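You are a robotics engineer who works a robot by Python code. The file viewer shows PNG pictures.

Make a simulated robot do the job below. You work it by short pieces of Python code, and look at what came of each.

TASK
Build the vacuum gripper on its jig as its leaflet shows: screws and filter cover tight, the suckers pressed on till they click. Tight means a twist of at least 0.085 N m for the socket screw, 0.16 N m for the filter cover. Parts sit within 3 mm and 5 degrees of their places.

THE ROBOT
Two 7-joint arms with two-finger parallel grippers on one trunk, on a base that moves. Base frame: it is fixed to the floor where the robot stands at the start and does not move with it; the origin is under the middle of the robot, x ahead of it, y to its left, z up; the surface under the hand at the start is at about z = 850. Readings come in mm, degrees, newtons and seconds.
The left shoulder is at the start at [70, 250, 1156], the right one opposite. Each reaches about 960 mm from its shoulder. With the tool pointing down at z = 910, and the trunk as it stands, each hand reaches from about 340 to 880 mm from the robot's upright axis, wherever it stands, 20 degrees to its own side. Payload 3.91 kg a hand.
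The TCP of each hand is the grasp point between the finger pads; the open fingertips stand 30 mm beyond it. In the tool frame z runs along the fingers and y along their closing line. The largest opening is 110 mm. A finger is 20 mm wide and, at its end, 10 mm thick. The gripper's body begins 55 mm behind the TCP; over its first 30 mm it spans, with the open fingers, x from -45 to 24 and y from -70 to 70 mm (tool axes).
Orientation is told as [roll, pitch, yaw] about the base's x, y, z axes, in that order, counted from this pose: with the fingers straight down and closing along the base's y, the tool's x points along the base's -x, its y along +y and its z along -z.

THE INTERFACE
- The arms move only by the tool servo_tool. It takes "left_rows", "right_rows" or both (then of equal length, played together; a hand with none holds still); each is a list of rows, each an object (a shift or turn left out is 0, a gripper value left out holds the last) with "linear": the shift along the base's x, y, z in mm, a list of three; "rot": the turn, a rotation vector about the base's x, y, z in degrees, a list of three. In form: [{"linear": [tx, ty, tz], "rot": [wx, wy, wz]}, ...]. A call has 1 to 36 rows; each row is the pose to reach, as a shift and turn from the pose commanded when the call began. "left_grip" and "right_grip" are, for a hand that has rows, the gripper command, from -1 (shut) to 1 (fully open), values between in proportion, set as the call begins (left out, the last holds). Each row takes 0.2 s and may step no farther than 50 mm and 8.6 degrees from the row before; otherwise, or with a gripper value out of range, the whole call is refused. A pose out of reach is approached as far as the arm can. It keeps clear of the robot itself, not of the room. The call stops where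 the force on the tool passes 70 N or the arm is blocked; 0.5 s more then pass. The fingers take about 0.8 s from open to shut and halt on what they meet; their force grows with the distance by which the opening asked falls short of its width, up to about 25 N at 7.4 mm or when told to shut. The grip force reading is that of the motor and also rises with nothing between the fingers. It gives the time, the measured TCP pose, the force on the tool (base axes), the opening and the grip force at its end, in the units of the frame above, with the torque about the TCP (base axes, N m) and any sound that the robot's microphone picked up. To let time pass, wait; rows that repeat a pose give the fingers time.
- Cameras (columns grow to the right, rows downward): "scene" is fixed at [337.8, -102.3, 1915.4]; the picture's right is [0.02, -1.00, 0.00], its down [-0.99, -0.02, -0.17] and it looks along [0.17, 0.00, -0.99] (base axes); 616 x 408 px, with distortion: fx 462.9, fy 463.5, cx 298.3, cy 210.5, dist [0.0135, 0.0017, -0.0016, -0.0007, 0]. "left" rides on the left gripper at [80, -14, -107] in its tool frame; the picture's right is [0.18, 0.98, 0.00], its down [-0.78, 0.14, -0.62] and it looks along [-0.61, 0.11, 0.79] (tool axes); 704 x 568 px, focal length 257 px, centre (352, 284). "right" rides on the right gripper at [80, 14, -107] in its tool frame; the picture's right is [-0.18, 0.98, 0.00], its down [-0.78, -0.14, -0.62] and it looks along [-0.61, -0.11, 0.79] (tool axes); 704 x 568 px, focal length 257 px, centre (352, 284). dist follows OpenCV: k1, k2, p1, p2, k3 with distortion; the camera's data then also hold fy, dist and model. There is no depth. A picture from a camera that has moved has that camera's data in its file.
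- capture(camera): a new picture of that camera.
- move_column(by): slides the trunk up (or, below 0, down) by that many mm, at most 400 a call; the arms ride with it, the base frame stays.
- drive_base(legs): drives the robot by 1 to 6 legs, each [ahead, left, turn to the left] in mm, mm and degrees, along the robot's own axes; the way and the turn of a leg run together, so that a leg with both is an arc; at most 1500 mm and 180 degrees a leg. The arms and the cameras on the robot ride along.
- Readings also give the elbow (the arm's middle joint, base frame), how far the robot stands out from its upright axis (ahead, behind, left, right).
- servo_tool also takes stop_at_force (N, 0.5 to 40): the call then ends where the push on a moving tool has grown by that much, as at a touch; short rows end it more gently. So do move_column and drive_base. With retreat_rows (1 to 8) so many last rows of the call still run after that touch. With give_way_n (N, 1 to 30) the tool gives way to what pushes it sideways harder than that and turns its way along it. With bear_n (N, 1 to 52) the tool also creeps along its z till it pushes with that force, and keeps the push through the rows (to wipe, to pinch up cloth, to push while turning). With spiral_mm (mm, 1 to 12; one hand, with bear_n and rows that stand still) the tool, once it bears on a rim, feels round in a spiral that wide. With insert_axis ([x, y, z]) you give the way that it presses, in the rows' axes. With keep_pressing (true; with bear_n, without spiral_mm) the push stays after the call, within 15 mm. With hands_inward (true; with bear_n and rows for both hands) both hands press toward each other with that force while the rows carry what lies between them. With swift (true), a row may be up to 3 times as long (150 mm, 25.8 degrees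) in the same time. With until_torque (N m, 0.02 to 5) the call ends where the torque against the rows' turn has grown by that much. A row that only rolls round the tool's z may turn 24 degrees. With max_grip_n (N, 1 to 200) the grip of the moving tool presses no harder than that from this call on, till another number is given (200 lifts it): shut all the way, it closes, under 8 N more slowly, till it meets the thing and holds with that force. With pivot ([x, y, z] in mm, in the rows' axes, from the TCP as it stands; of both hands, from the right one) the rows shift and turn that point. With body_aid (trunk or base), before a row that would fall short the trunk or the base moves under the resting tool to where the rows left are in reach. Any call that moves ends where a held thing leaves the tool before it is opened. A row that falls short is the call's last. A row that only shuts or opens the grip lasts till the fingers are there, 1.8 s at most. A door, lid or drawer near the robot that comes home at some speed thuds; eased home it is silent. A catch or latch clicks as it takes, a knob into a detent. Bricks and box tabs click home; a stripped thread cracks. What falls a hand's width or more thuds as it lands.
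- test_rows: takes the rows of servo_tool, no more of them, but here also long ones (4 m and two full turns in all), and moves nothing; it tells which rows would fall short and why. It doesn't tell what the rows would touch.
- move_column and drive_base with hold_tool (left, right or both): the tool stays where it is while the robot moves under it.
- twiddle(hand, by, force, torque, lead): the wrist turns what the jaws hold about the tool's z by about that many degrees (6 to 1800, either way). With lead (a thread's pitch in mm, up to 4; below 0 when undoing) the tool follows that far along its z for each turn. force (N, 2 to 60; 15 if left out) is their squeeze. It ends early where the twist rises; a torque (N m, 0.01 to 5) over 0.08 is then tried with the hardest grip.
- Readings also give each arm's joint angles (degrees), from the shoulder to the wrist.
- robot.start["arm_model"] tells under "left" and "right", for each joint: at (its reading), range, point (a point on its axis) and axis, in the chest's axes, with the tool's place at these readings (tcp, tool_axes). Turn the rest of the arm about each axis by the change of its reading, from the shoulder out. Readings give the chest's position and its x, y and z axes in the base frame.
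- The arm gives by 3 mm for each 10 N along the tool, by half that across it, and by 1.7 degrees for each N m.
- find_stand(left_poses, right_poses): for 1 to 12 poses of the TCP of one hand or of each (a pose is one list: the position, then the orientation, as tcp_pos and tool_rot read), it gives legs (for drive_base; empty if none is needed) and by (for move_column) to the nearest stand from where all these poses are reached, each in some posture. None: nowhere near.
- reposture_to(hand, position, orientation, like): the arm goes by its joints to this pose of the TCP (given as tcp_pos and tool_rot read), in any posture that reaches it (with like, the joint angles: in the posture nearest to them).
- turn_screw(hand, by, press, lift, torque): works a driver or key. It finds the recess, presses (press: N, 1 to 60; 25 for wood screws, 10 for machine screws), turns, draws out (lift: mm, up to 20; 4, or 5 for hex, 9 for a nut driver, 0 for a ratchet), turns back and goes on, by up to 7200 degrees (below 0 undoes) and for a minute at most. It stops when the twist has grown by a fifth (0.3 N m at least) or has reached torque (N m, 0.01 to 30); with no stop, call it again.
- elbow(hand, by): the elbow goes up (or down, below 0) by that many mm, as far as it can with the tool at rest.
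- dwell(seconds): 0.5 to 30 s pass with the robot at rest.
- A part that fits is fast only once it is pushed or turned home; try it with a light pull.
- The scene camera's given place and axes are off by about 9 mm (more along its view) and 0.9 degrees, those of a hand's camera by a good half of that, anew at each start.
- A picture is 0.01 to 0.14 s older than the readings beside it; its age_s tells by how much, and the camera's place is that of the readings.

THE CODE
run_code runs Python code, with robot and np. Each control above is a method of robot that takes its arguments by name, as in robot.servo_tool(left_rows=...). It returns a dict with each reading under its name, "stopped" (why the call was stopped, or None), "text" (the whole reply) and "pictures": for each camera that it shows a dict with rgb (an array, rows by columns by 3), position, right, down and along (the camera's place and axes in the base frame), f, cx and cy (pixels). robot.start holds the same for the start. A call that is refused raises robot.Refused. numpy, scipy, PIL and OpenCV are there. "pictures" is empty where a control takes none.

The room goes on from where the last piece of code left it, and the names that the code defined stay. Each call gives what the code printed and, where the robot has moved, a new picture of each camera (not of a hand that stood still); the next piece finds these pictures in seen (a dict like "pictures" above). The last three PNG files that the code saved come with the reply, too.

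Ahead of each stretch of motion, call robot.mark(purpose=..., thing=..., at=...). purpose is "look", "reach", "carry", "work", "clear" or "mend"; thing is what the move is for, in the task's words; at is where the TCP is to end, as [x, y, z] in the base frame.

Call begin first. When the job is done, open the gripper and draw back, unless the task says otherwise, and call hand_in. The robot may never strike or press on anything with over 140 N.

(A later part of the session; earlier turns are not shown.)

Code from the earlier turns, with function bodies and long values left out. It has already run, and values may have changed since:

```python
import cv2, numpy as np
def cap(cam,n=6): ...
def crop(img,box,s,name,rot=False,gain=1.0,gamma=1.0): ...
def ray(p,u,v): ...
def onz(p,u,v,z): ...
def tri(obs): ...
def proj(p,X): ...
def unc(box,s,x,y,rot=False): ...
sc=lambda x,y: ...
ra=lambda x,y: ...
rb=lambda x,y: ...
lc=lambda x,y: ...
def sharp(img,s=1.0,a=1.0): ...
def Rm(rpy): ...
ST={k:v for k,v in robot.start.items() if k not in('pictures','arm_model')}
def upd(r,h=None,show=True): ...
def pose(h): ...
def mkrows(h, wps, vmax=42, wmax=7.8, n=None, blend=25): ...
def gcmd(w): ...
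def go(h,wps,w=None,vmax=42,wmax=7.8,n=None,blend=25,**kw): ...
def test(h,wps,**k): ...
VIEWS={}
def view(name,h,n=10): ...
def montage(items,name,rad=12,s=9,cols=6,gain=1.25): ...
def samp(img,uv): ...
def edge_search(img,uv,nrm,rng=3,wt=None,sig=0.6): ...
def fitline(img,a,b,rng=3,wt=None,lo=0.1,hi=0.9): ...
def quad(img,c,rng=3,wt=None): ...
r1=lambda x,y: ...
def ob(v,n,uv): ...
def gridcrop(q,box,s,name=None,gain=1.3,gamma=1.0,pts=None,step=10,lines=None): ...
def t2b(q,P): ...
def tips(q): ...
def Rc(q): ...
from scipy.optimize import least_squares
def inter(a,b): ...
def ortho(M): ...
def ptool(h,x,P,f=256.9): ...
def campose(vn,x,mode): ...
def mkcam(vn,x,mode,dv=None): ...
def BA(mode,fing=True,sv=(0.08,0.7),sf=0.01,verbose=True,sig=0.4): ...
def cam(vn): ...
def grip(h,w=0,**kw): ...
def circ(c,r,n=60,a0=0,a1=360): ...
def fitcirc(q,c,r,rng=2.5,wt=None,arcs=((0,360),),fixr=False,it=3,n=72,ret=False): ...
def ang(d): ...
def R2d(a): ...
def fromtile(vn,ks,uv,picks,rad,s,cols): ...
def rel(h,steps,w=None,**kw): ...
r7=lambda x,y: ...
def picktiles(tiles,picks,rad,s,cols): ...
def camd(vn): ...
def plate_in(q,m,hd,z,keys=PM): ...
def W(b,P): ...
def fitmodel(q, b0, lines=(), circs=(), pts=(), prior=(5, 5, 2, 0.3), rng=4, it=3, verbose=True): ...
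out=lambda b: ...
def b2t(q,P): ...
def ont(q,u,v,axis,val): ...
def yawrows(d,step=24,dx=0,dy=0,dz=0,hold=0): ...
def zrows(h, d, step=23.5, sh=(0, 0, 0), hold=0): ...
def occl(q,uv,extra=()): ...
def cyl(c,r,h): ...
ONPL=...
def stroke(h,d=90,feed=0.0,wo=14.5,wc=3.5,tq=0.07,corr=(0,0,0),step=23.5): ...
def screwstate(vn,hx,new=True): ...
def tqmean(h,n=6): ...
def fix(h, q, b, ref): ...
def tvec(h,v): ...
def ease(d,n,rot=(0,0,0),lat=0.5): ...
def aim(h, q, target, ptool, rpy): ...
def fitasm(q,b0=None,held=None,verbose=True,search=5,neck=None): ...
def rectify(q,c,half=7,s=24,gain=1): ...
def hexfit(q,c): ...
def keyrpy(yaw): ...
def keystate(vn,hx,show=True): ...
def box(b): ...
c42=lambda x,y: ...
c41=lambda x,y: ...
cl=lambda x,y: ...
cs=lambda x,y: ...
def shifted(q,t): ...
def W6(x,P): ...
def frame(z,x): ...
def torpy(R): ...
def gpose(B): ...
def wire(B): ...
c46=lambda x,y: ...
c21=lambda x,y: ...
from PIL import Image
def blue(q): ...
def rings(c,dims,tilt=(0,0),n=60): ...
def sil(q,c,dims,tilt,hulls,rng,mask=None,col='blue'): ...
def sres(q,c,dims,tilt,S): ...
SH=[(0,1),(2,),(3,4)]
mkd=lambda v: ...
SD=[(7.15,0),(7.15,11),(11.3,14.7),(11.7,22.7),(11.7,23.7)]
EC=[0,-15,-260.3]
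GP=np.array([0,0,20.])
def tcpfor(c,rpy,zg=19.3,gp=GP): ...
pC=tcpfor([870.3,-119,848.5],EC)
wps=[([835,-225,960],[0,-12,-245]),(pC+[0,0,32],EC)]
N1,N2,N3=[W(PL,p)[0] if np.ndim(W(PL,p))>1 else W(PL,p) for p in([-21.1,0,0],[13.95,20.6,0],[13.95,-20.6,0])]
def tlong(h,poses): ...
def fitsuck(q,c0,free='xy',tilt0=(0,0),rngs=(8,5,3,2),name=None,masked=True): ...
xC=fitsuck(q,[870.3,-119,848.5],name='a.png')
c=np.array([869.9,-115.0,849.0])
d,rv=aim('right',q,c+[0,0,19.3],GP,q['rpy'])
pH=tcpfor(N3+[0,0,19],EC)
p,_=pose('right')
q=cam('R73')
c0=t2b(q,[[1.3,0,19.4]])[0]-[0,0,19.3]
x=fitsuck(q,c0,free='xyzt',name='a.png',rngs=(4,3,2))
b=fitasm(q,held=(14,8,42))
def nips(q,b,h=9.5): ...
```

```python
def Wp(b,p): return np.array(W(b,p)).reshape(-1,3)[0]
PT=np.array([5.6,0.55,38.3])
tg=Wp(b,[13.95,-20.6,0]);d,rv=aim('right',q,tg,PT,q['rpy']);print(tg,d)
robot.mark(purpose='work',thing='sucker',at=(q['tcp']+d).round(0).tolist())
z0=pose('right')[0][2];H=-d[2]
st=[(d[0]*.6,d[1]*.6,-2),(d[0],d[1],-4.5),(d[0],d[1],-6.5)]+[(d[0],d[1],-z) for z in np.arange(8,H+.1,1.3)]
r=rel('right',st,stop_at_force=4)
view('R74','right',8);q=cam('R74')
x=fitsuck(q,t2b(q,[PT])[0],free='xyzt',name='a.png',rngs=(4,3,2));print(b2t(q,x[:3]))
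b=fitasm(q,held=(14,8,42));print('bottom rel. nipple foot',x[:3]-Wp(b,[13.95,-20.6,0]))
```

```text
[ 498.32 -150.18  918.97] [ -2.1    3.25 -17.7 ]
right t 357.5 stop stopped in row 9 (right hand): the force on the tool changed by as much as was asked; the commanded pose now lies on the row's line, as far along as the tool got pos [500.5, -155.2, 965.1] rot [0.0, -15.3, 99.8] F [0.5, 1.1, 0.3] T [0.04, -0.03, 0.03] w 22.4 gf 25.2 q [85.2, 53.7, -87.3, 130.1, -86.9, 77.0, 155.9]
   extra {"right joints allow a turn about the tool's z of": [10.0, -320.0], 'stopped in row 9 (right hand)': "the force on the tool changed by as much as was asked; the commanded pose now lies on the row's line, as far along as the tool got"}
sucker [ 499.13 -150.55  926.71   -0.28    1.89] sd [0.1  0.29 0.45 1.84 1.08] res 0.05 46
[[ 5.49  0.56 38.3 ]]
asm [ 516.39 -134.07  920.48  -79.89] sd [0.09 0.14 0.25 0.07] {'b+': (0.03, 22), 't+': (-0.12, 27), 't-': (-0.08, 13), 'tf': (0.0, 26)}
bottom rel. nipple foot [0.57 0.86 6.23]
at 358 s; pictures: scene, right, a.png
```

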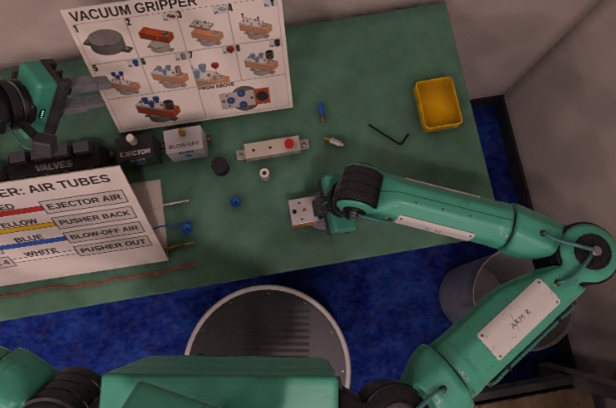

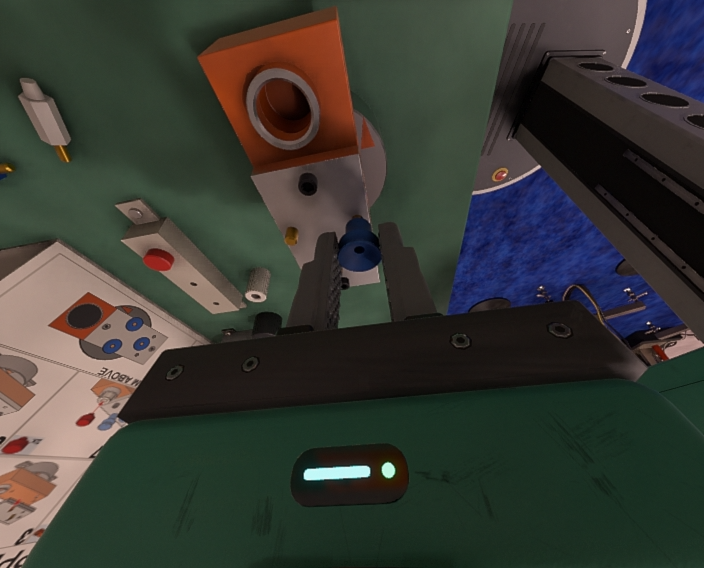

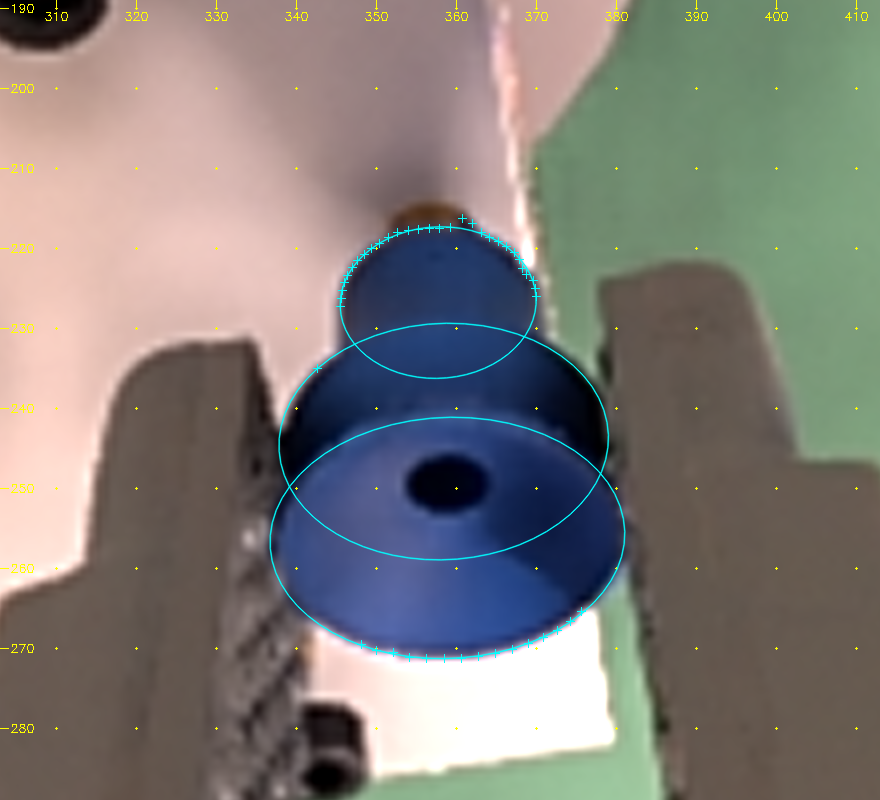

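```python
def look(name,n,nip,img='a.png'):
    view(name,'right',n);q=cam(name)
    x=fitsuck(q,t2b(q,[PT])[0],free='xyzt',name=img,rngs=(4,3,2));print('in tool',b2t(q,x[:3]))
    b=fitasm(q,held=(14,8,42));print('bottom rel. nipple foot',x[:3]-Wp(b,nip));return q,x,b
r=rel('right',[(-0.4,0,-z) for z in(1,2.2,3.5,4.8,6,7,8,9,10,11,12)],stop_at_force=20)
print([l for l in r['text'].split('\n') if 'sound' in l or 'click' in l])
q,x,b=look('R75',8,[13.95,-20.6,0])
```

```text
right t 360.0 stop None pos [498.5, -156.3, 957.6] rot [-0.6, -15.2, 99.9] F [2.3, -1.0, 12.4] T [0.01, -0.08, -0.02] w 22.4 gf 25.1 q [84.3, 53.7, -87.7, 130.3, -88.6, 76.3, 156.0]
   extra {"right joints allow a turn about the tool's z of": [10.0, -320.0], 'heard': 'snap'}
[]
sucker [ 497.78 -152.19  919.6    -1.03    0.46] sd [0.09 0.3  0.45 1.86 1.14] res 0.08 45
in tool [[ 5.94  0.4  37.77]]
asm [ 514.78 -135.55  920.48  -79.68] sd [0.13 0.17 0.27 0.08] {'b+': (0.04, 22), 't+': (-0.28, 22), 't-': (-0.68, 11), 'te': (0.81, 12), 'tf': (0.05, 28)}
bottom rel. nipple foot [ 0.76  0.77 -0.89]
at 360 s; pictures: scene, right, a.png
```

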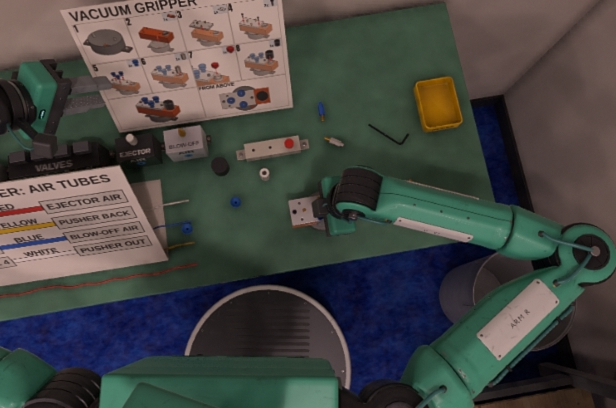

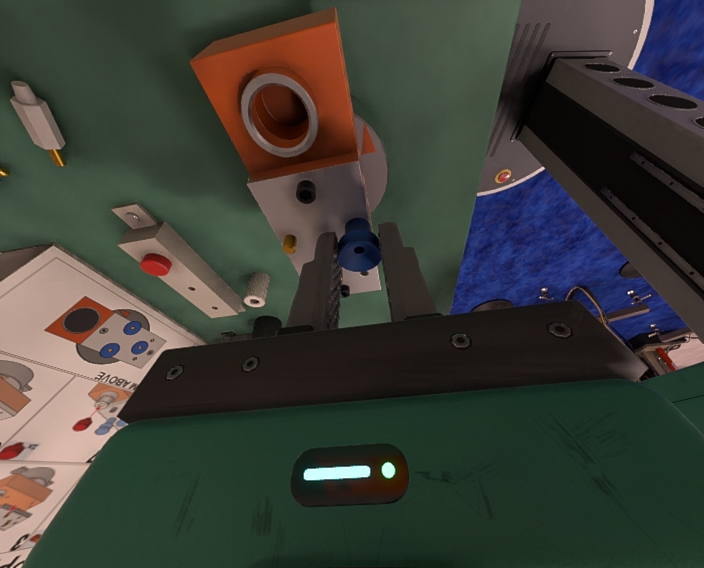

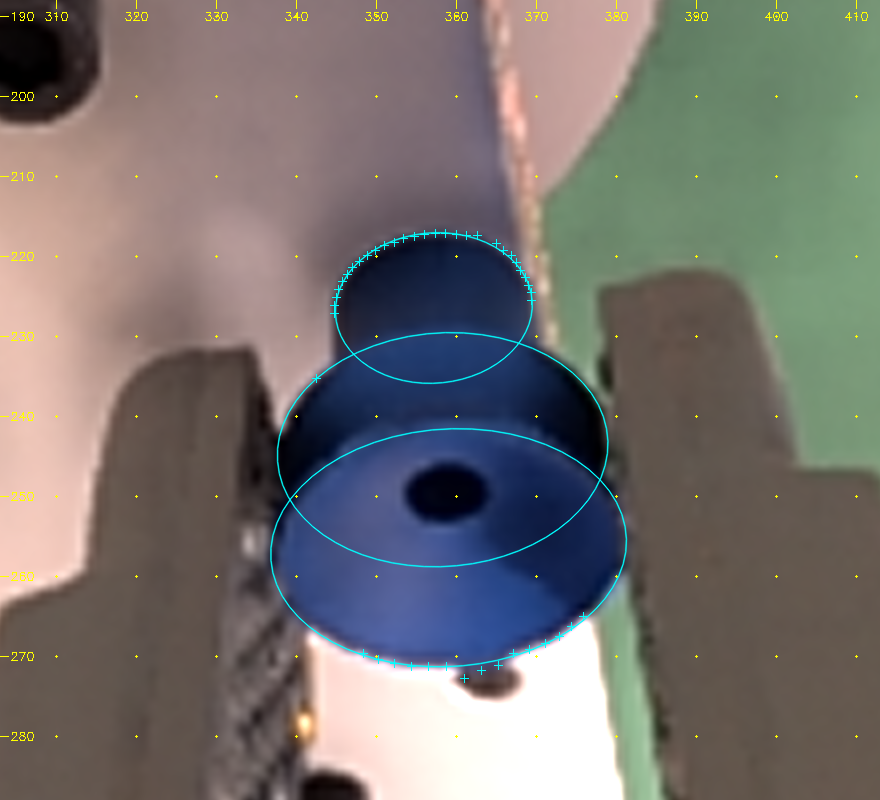

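```python
r=rel('right',[(0.3,0,z) for z in(2,3.6,4.5,4.9,4.9,4.9)])
q,x,b=look('R76',8,[13.95,-20.6,0])
```

```text
right t 361.3 stop None pos [498.5, -156.3, 957.6] rot [-0.3, -15.1, 99.8] F [-0.8, 0.2, -1.1] T [0.04, -0.13, 0.04] w 22.4 gf 24.8 q [84.3, 53.7, -87.7, 130.3, -88.4, 76.4, 156.1]
   extra {'left_mean force': [0.14, -0.23, 0.28], 'right_mean force': [-0.12, -0.28, -0.91], "right joints allow a turn about the tool's z of": [10.0, -320.0]}
sucker [ 497.7  -152.28  919.66   -0.88    0.42] sd [0.09 0.3  0.45 1.85 1.13] res 0.1 46
in tool [[ 5.92  0.3  37.7 ]]
asm [ 514.53 -135.83  920.83  -79.71] sd [0.09 0.11 0.18 0.08] {'b+': (0.02, 22), 't+': (-0.25, 22), 't-': (-0.26, 16), 'te': (1.1, 12), 'tf': (0.06, 28)}
bottom rel. nipple foot [ 0.94  0.96 -1.17]
at 361 s; pictures: scene, a.png
```

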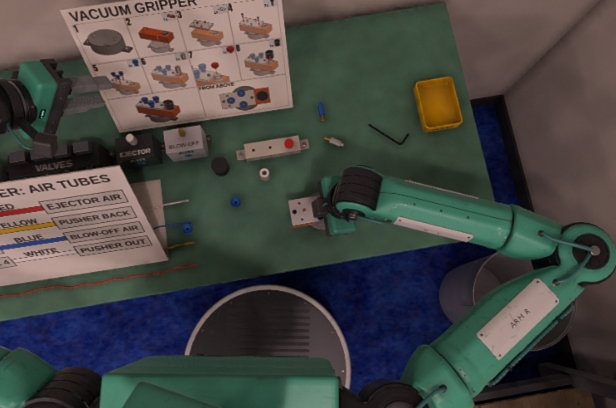

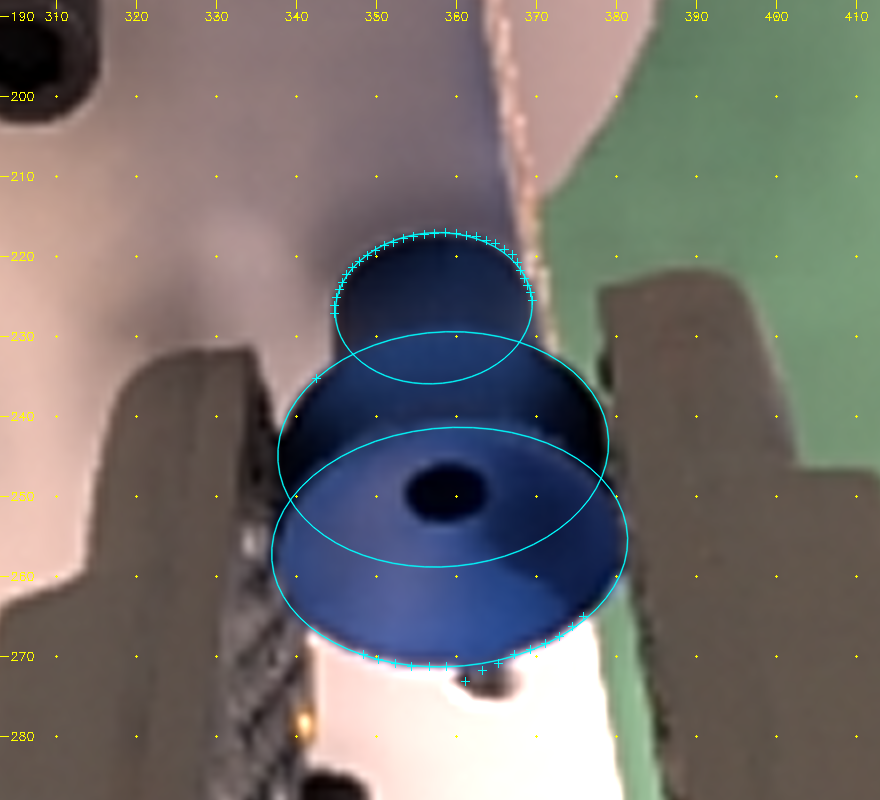

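```python
r=rel('right',[(0,0,0.7)]*3)
qs=cam('S20')
for nm,(u,v) in dict(A=(235.5,201.5),B=(187,227.5),C=(306.2,68.3)).items(): print(nm,onz(qs,u,v,870))
for n in VIEWS:
    if n[0]=='S': continue
    qq=cam(n)
    for nm,p in(('B',np.array([478,155,860.])),):
        d=(p-qq['position'])@qq['along'];uv=proj(qq,p)
        if d>0 and not occl(qq,uv)[0] and d<260: print(nm,n,np.round(qq['position'],0),np.round(uv,0),round(d))
Image.fromarray(np.clip(VIEWS['R28']['rgb']*1.4,0,255).astype(np.uint8)).save('a.png')
gridcrop(qs,(100,150,260,290),6,'b.png',gain=1.6);
```

```text
right t 362.0 stop None pos [498.5, -156.2, 957.6] rot [-0.4, -15.1, 99.8] F [3.4, -1.1, -4.5] T [0.03, -0.16, 0.04] w 22.4 gf 25.1 q [84.3, 53.7, -87.7, 130.5, -88.5, 76.4, 156.3]
   extra {'left_mean force': [-0.3, -0.03, 0.0], 'right_mean force': [2.23, -1.08, -3.7], "right joints allow a turn about the tool's z of": [10.0, -320.0]}
A [540.59  41.58 870.  ]
B [478.82 149.9  870.  ]
C [ 870.39 -117.98  870.  ]
B L9 [ 441.  -71. 1135.] [[650.  23.]] 194
B L10 [ 439.  -72. 1134.] [[654.  25.]] 194
B L11 [ 440.  -73. 1134.] [[654.  25.]] 194
at 362 s; pictures: scene, a.png, b.png
```

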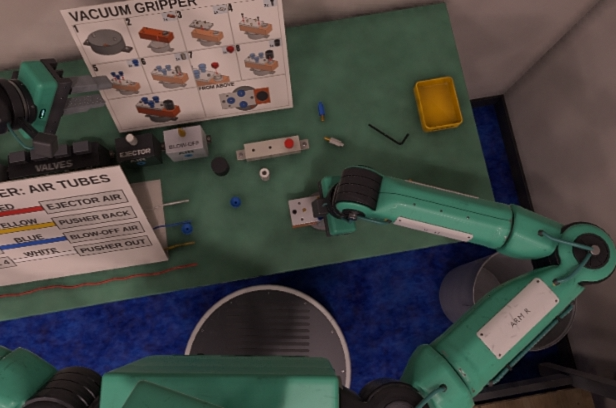

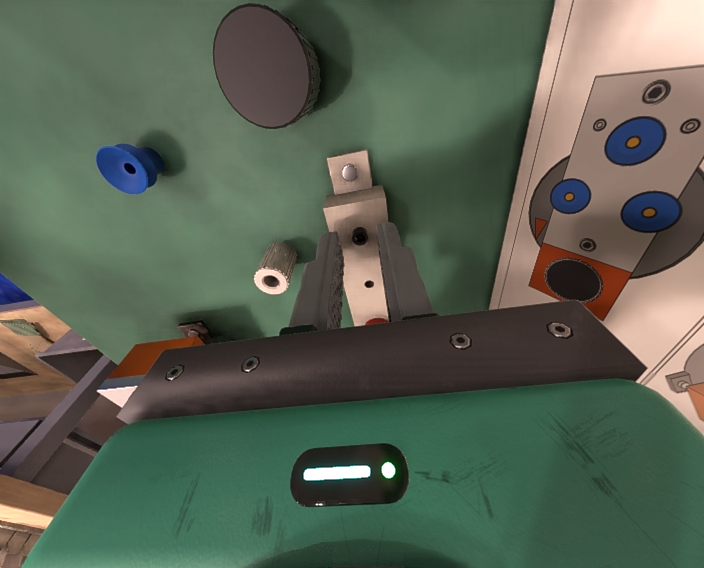

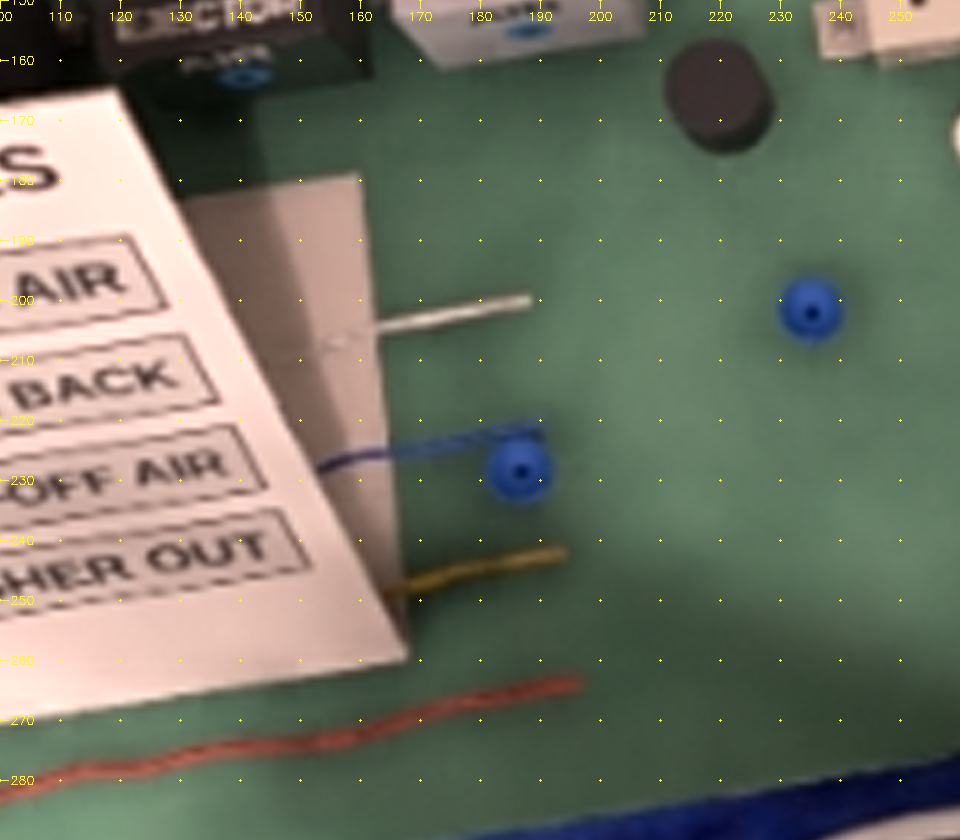

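```python
ONPL['n3']=((13.95,-20.6,0),12,24)
robot.mark(purpose='clear',thing='sucker',at=[498,-156,990])
r=rel('right',[(0,0,-1.2),(0,0,-1.2),(0,0,-1),(0,0,8)],w=38)
EB=[0,-18,-250];GP=np.array([0,0,22.3])
pB=tcpfor([478.8,150.5,848.5],EB,gp=GP);p,_=pose('right')
wps=[(p+[0,0,36],EC),([484,100,975],EB),(pB+[0,0,32],EB)]
test('right',wps)
robot.mark(purpose='reach',thing='sucker',at=pB.round(0).tolist())
r=go('right',wps,blend=18,w=35)
view('R77','right',8);q=cam('R77')
xC=fitsuck(q,[478.8,150.5,848.5],name='a.png');xz=fitsuck(q,xC[:3],free='xyz',rngs=(3,2))
```

```text
right t 363.2 stop None pos [498.8, -153.8, 966.2] rot [-0.2, -15.1, 99.8] F [0.6, 1.1, 0.4] T [-0.01, 0.0, -0.03] w 37.5 gf 0.0 q [85.1, 53.6, -86.9, 130.6, -87.3, 77.2, 156.6]
   extra {"right joints allow a turn about the tool's z of": [10.0, -320.0]}
every row is in reach
right t 366.3 stop None pos [479.9, 142.1, 921.3] rot [0.3, -18.0, 110.0] F [-0.5, 0.7, -0.2] T [-0.01, 0.01, 0.01] w 34.6 gf 0.0 q [82.0, 7.6, -91.8, 107.2, -95.0, 71.8, 169.2]
   extra {"right joints allow a turn about the tool's z of": [0.0, -340.0]}
sucker [474.81 153.11 848.5   -0.    -0.  ] sd [0.05 0.06 0.01 0.01 0.01] res 0.18 86
sucker [475.07 152.22 849.67   0.    -0.  ] sd [0.08 0.25 0.31 0.01 0.01] res 0.1 86
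at 366 s; pictures: scene, right, a.png
```

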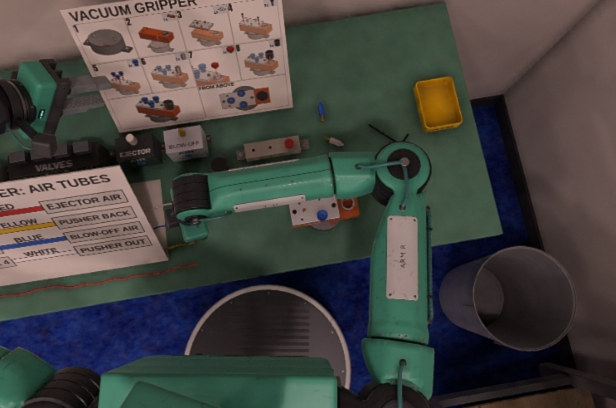

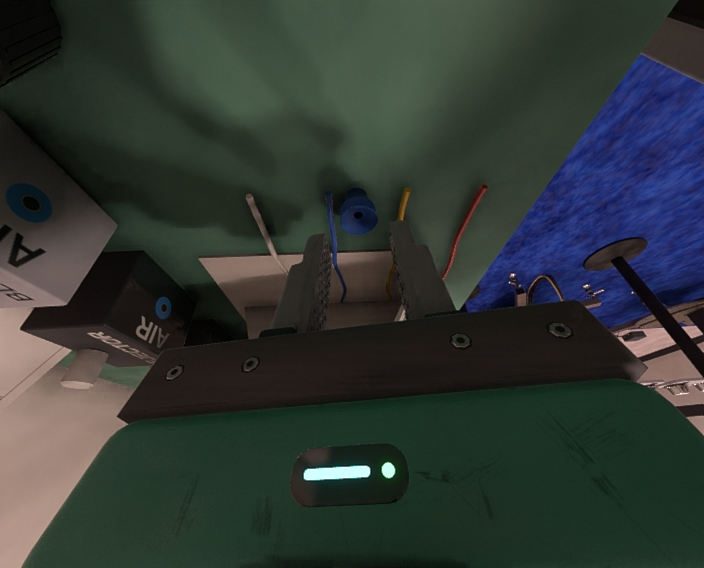

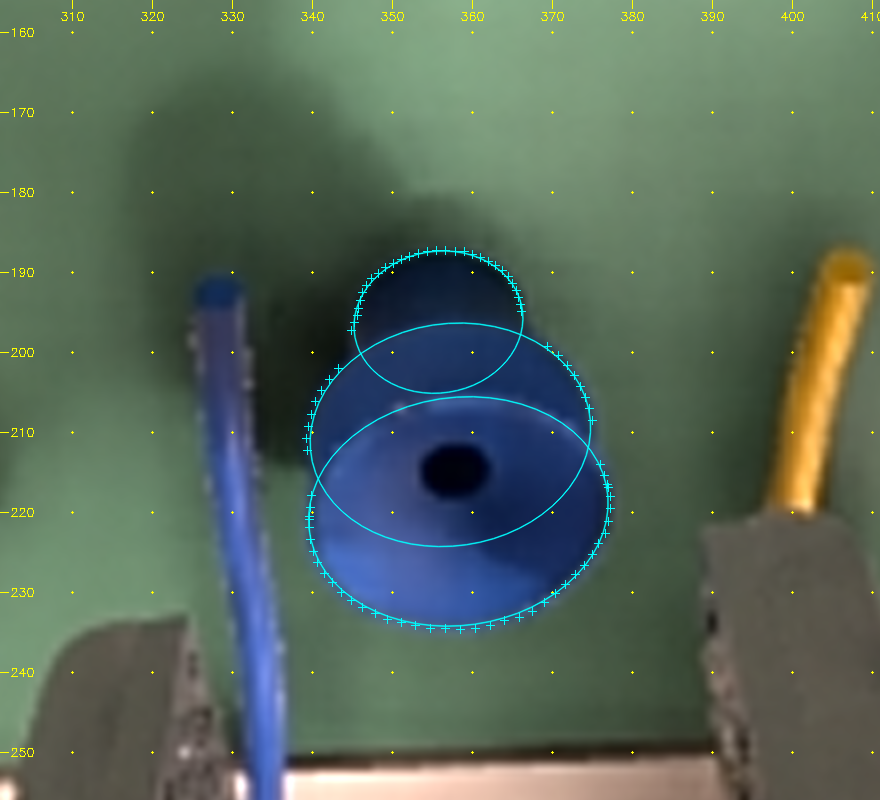

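```python
c=np.array([475.15,151.9,850.0])
d,rv=aim('right',q,c+[0,0,19.3],GP,q['rpy']);print(d,rv)
r=rel('right',ease(d,6),stop_at_force=6)
view('R78','right',6);q=cam('R78');x=fitsuck(q,c,free='xyz',name='a.png');g=b2t(q,x[:3]+[0,0,19.3])[0];print(g,b2t(q,x[:3]))
PT=b2t(q,x[:3])[0]
if not r['stopped'] and abs(g[0])<2.5 and abs(g[1])<2: r=grip('right',0)
```

```text
[ -2.28   3.36 -30.79] [0. 0. 0.]
right t 368.1 stop None pos [479.3, 145.5, 890.3] rot [0.3, -18.0, 110.0] F [-0.2, 0.5, 0.3] T [-0.02, -0.01, -0.01] w 34.6 gf 0.1 q [79.6, 7.1, -94.1, 106.1, -98.0, 70.0, 168.9]
   extra {"right joints allow a turn about the tool's z of": [0.0, -340.0]}
sucker [476.04 151.97 848.9    0.    -0.  ] sd [0.06 0.2  0.2  0.01 0.01] res 0.08 90
[-0.01  0.73 23.24] [[ 5.95  0.63 41.6 ]]
right t 368.6 stop None pos [479.1, 145.4, 890.3] rot [-0.1, -17.9, 110.0] F [-0.9, 0.8, -0.1] T [0.02, -0.02, 0.0] w 22.6 gf 25.6 q [79.7, 7.0, -94.2, 106.3, -98.4, 70.0, 169.2]
   extra {'left_mean force': [-0.35, 0.37, 0.02], 'right_mean force': [-0.08, 0.07, 0.08], "right joints allow a turn about the tool's z of": [0.0, -340.0]}
at 369 s; pictures: scene, right, a.png
```

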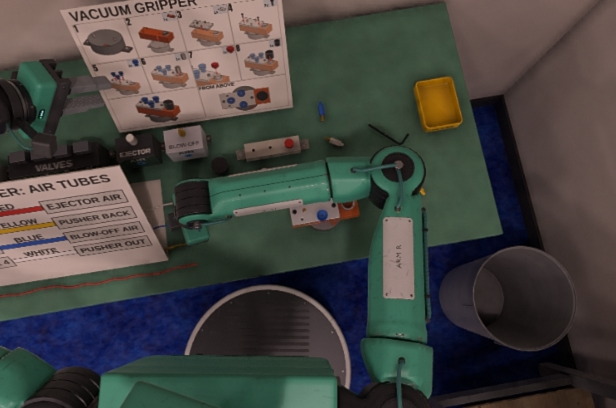

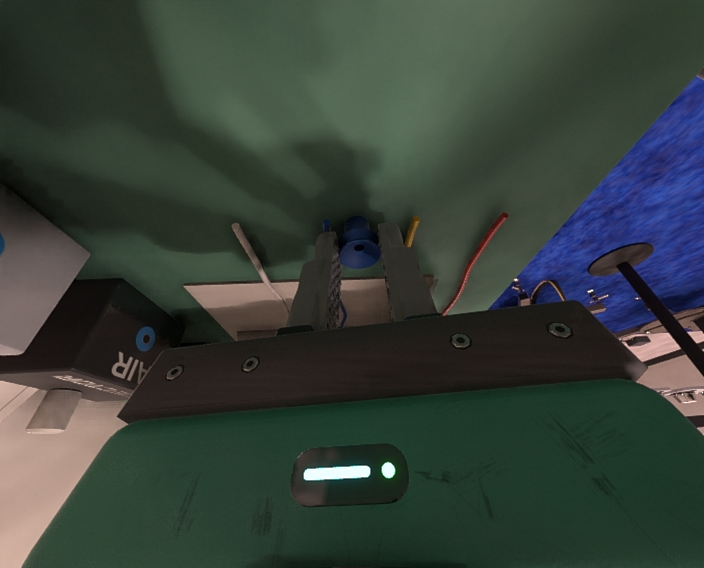

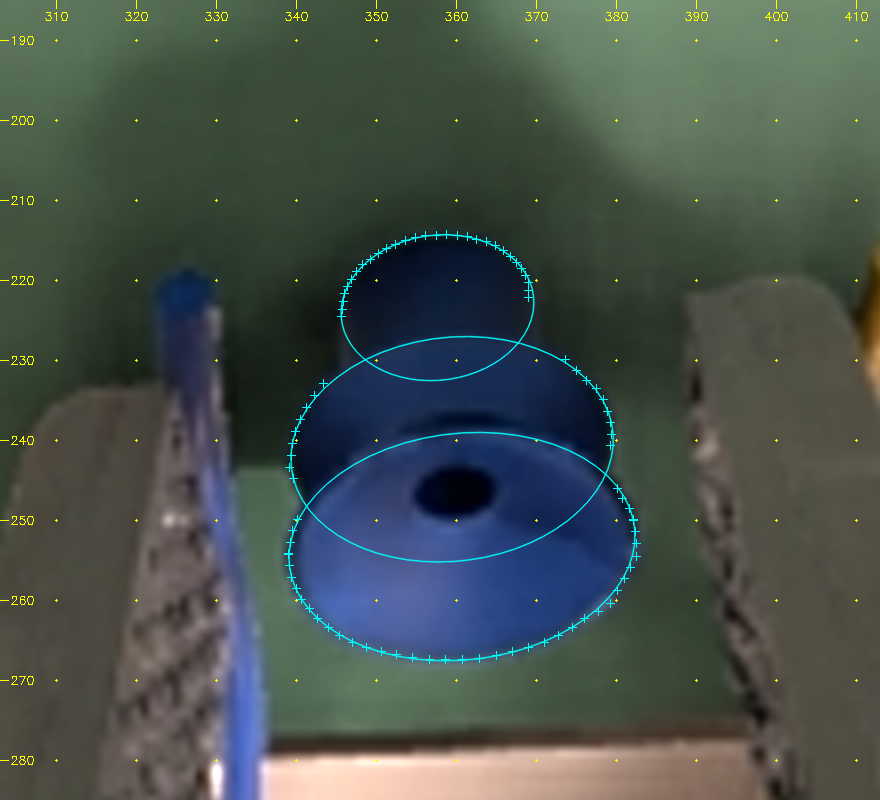

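```python
pT=N1-Rm(EB)@PT+[-1,2,0.5];pH=pT+[0,0,19]
robot.mark(purpose='carry',thing='sucker',at=pT.round(0).tolist())
p,_=pose('right')
r=go('right',[(p+[2,-8,45],EB),([497,20,990],EB),(pH+[-3,25,12],EB),(pH,EB)],blend=30)
q,x,b=look('R79',8,[-21.1,0,0])
gridcrop(q,(270,130,440,280),6,'b.png',gain=1.5,lines=nips(q,b));
```

```text
right t 371.2 stop None pos [515.7, -122.0, 981.8] rot [0.4, -18.0, 110.0] F [-0.6, 0.6, -0.3] T [-0.01, 0.01, -0.02] w 22.6 gf 25.4 q [85.4, 47.7, -84.9, 124.6, -81.5, 78.2, 145.9]
   extra {"right joints allow a turn about the tool's z of": [30.0, -310.0]}
sucker [ 513.05 -113.45  939.29   -0.14   -1.19] sd [0.1  0.27 0.3  0.88 0.67] res 0.05 48
in tool [[ 4.63 -0.74 43.18]]
asm [ 515.72 -134.38  920.1   -79.47] sd [0.03 0.05 0.13 0.05] {'b+': (-0.09, 1), 'b-': (0.42, 1), 'pd1': (-0.13, 16), 'pd2': (-0.14, 16), 't+': (-0.02, 50), 't-': (0.05, 21), 'tf': (-0.01, 28)}
bottom rel. nipple foot [ 1.19  0.19 19.2 ]
at 371 s; pictures: scene, right, a.png, b.png
```

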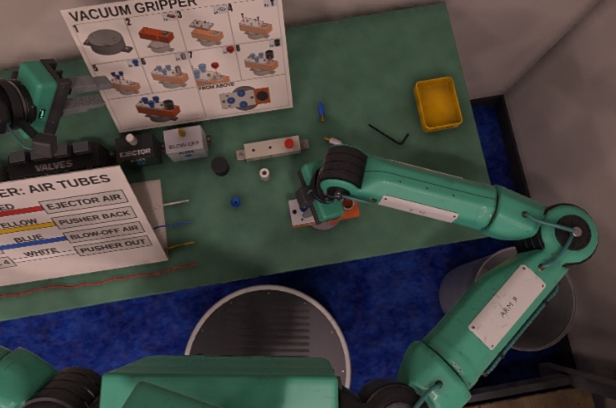

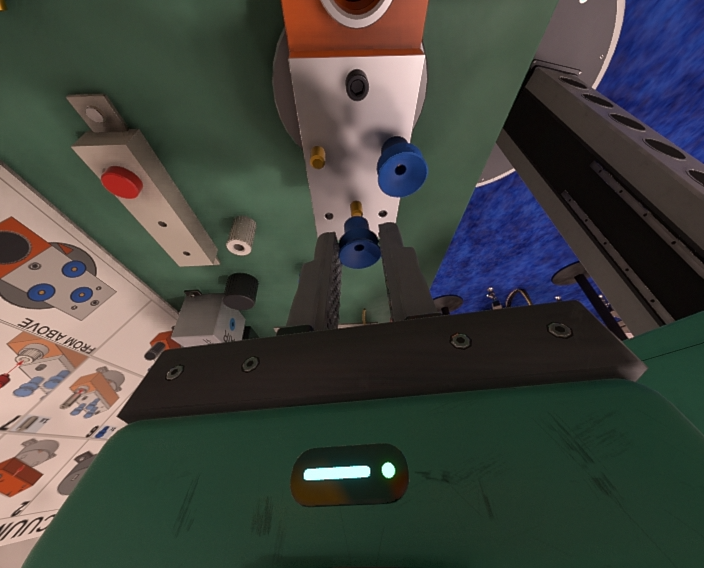

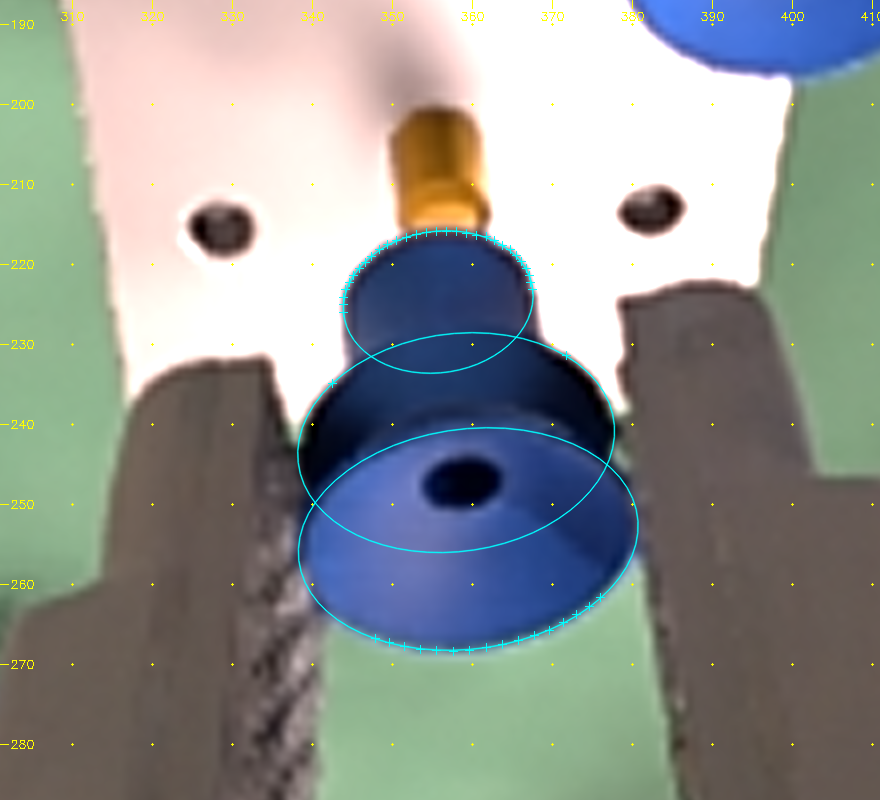

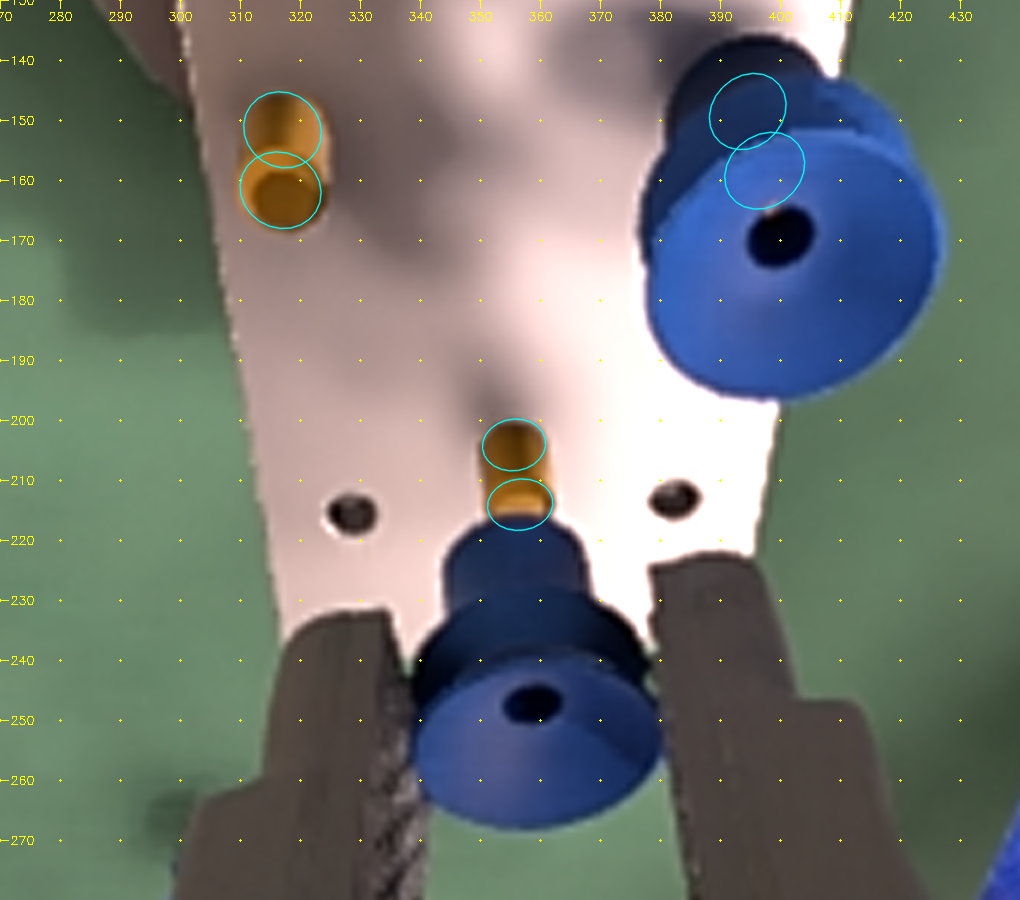

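```python
d=np.array([-1.2,0.5,-20.1]);H=-d[2];z0=pose('right')[0][2]
robot.mark(purpose='work',thing='sucker',at=(q['tcp']+d).round(0).tolist())
st=[(d[0]*.7,d[1]*.7,-3),(d[0],d[1],-6.5)]+[(d[0],d[1],-z) for z in np.arange(9,H-1,1.3)]+[(d[0],d[1]+0.1*k,-H-k) for k in(0,1,2,3,4,4.6)]
r=rel('right',st,stop_at_force=15)
q,x,b=look('R80',8,[-21.1,0,0])
```

```text
right t 375.1 stop stopped in row 16 (right hand): the force on the tool changed by as much as was asked; the commanded pose now lies on the row's line, as far along as the tool got pos [516.0, -122.1, 961.9] rot [0.4, -18.0, 109.9] F [1.8, -1.5, -0.7] T [-0.03, 0.02, -0.01] w 22.6 gf 25.0 q [83.5, 47.6, -86.0, 124.6, -83.9, 77.0, 145.8]
   extra {"right joints allow a turn about the tool's z of": [20.0, -310.0], 'heard': 'snap', 'stopped in row 16 (right hand)': "the force on the tool changed by as much as was asked; the commanded pose now lies on the row's line, as far along as the tool got"}
sucker [ 513.   -114.36  920.03   -0.95    0.15] sd [0.11 0.27 0.29 0.89 0.7 ] res 0.04 48
in tool [[ 5.04 -0.11 42.39]]
asm [ 516.85 -134.9   919.19  -79.58] sd [0.05 0.05 0.16 0.06] {'b+': (-0.02, 3), 'b-': (0.62, 3), 't+': (-0.06, 42), 't-': (-0.07, 14), 'tf': (-0.02, 31)}
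bottom rel. nipple foot [-0.03 -0.21  0.84]
at 375 s; pictures: scene, right, a.png
```

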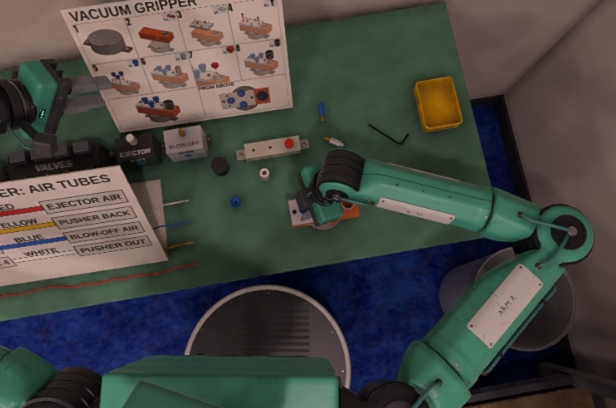

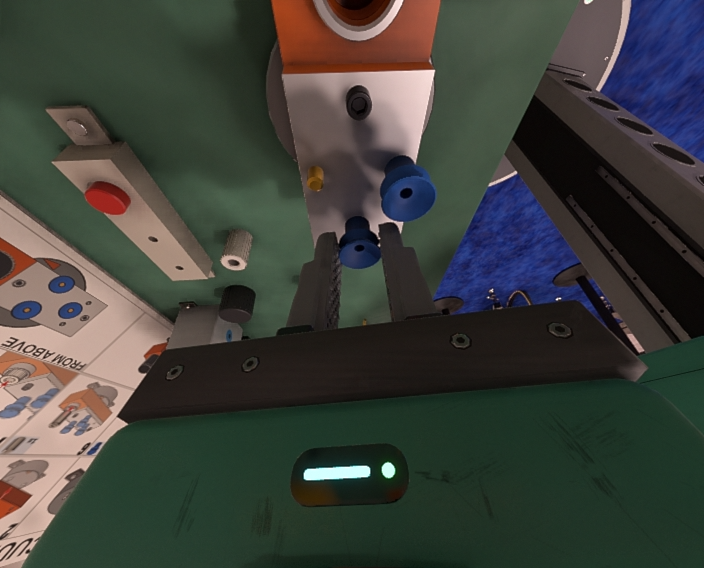

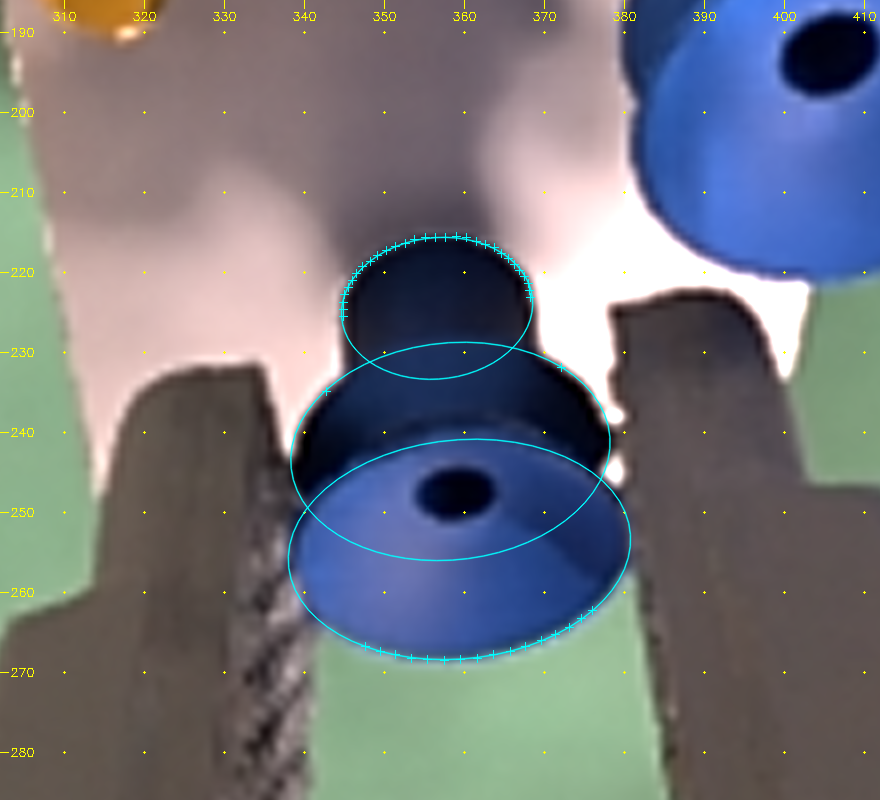

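```python
r=rel('right',[(0.2,-0.2,0.8)]*3)
```

```text
right t 375.7 stop None pos [516.0, -122.1, 961.9] rot [0.4, -18.0, 109.9] F [0.1, -0.9, -1.1] T [0.01, 0.06, -0.01] w 22.6 gf 24.8 q [83.5, 47.6, -86.0, 124.6, -83.9, 77.0, 145.8]
   extra {'left_mean force': [-0.25, -0.22, -0.11], 'right_mean force': [0.66, -1.11, -1.07], "right joints allow a turn about the tool's z of": [20.0, -310.0]}
at 376 s; pictures: scene
```

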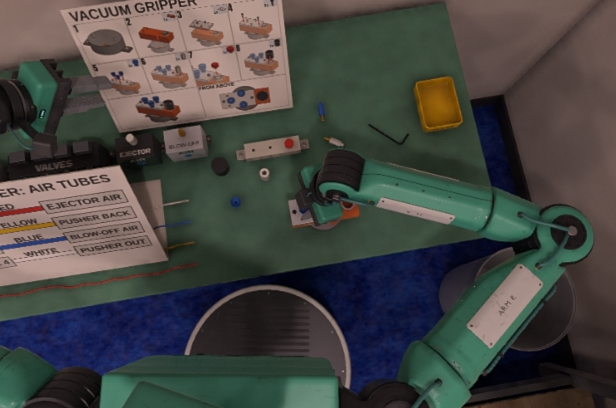

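```python
r=rel('right',[(0,0,0.65)]*3)
assert r['right_mean force'][2]<-1.8 and abs(pose('right')[0][2]-961.9)<0.8
ONPL['n1']=((-21.1,0,0),12,24)
robot.mark(purpose='clear',thing='sucker',at=[516,-122,995])
r=rel('right',[(0,0,-1.0),(0,0,-1.0),(0,0,-0.8),(0,0,8)],w=36)
EA=[0,0,-200];GP=np.array([0,0,21.])
pA=tcpfor([539.5,42,848.5],EA,gp=GP);p,_=pose('right')
wps=[(p+[0,4,24],[0,-16,-246]),([537,25,975],EA),(pA+[0,0,32],EA)]
robot.mark(purpose='reach',thing='sucker',at=pA.round(0).tolist())
r=go('right',wps,blend=18)
view('R81','right',8);q=cam('R81')
xC=fitsuck(q,[539.5,42,848.5],name='a.png');xz=fitsuck(q,xC[:3],free='xyz',rngs=(3,2))
```

```text
right t 376.4 stop None pos [515.7, -122.1, 962.0] rot [0.3, -18.0, 110.0] F [2.6, -0.4, -3.5] T [-0.04, -0.01, 0.03] w 22.6 gf 24.9 q [83.5, 47.6, -86.0, 124.8, -84.0, 77.0, 145.9]
   extra {'left_mean force': [-0.17, 0.1, 0.0], 'right_mean force': [2.73, -1.31, -3.63], "right joints allow a turn about the tool's z of": [20.0, -310.0]}
right t 377.6 stop None pos [514.8, -120.9, 971.0] rot [0.3, -18.0, 109.9] F [0.5, 0.3, -0.7] T [0.01, 0.02, -0.01] w 35.3 gf 0.0 q [84.2, 47.5, -85.3, 124.8, -82.9, 77.7, 146.2]
   extra {"right joints allow a turn about the tool's z of": [20.0, -310.0]}
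right t 380.1 stop None pos [541.9, 40.5, 918.6] rot [0.0, -0.2, 160.3] F [0.2, -0.1, -0.4] T [0.06, -0.01, 0.02] w 35.3 gf 0.2 q [86.4, 14.5, -94.2, 107.3, -95.0, 86.0, 112.9]
   extra {"right joints allow a turn about the tool's z of": [60.0, -280.0]}
sucker [540.    43.23 848.5    0.     0.  ] sd [0.06 0.06 0.01 0.01 0.01] res 0.17 59
sucker [539.25  43.62 846.93   0.     0.  ] sd [0.23 0.13 0.48 0.01 0.01] res 0.12 60
at 380 s; pictures: scene, right, a.png
```

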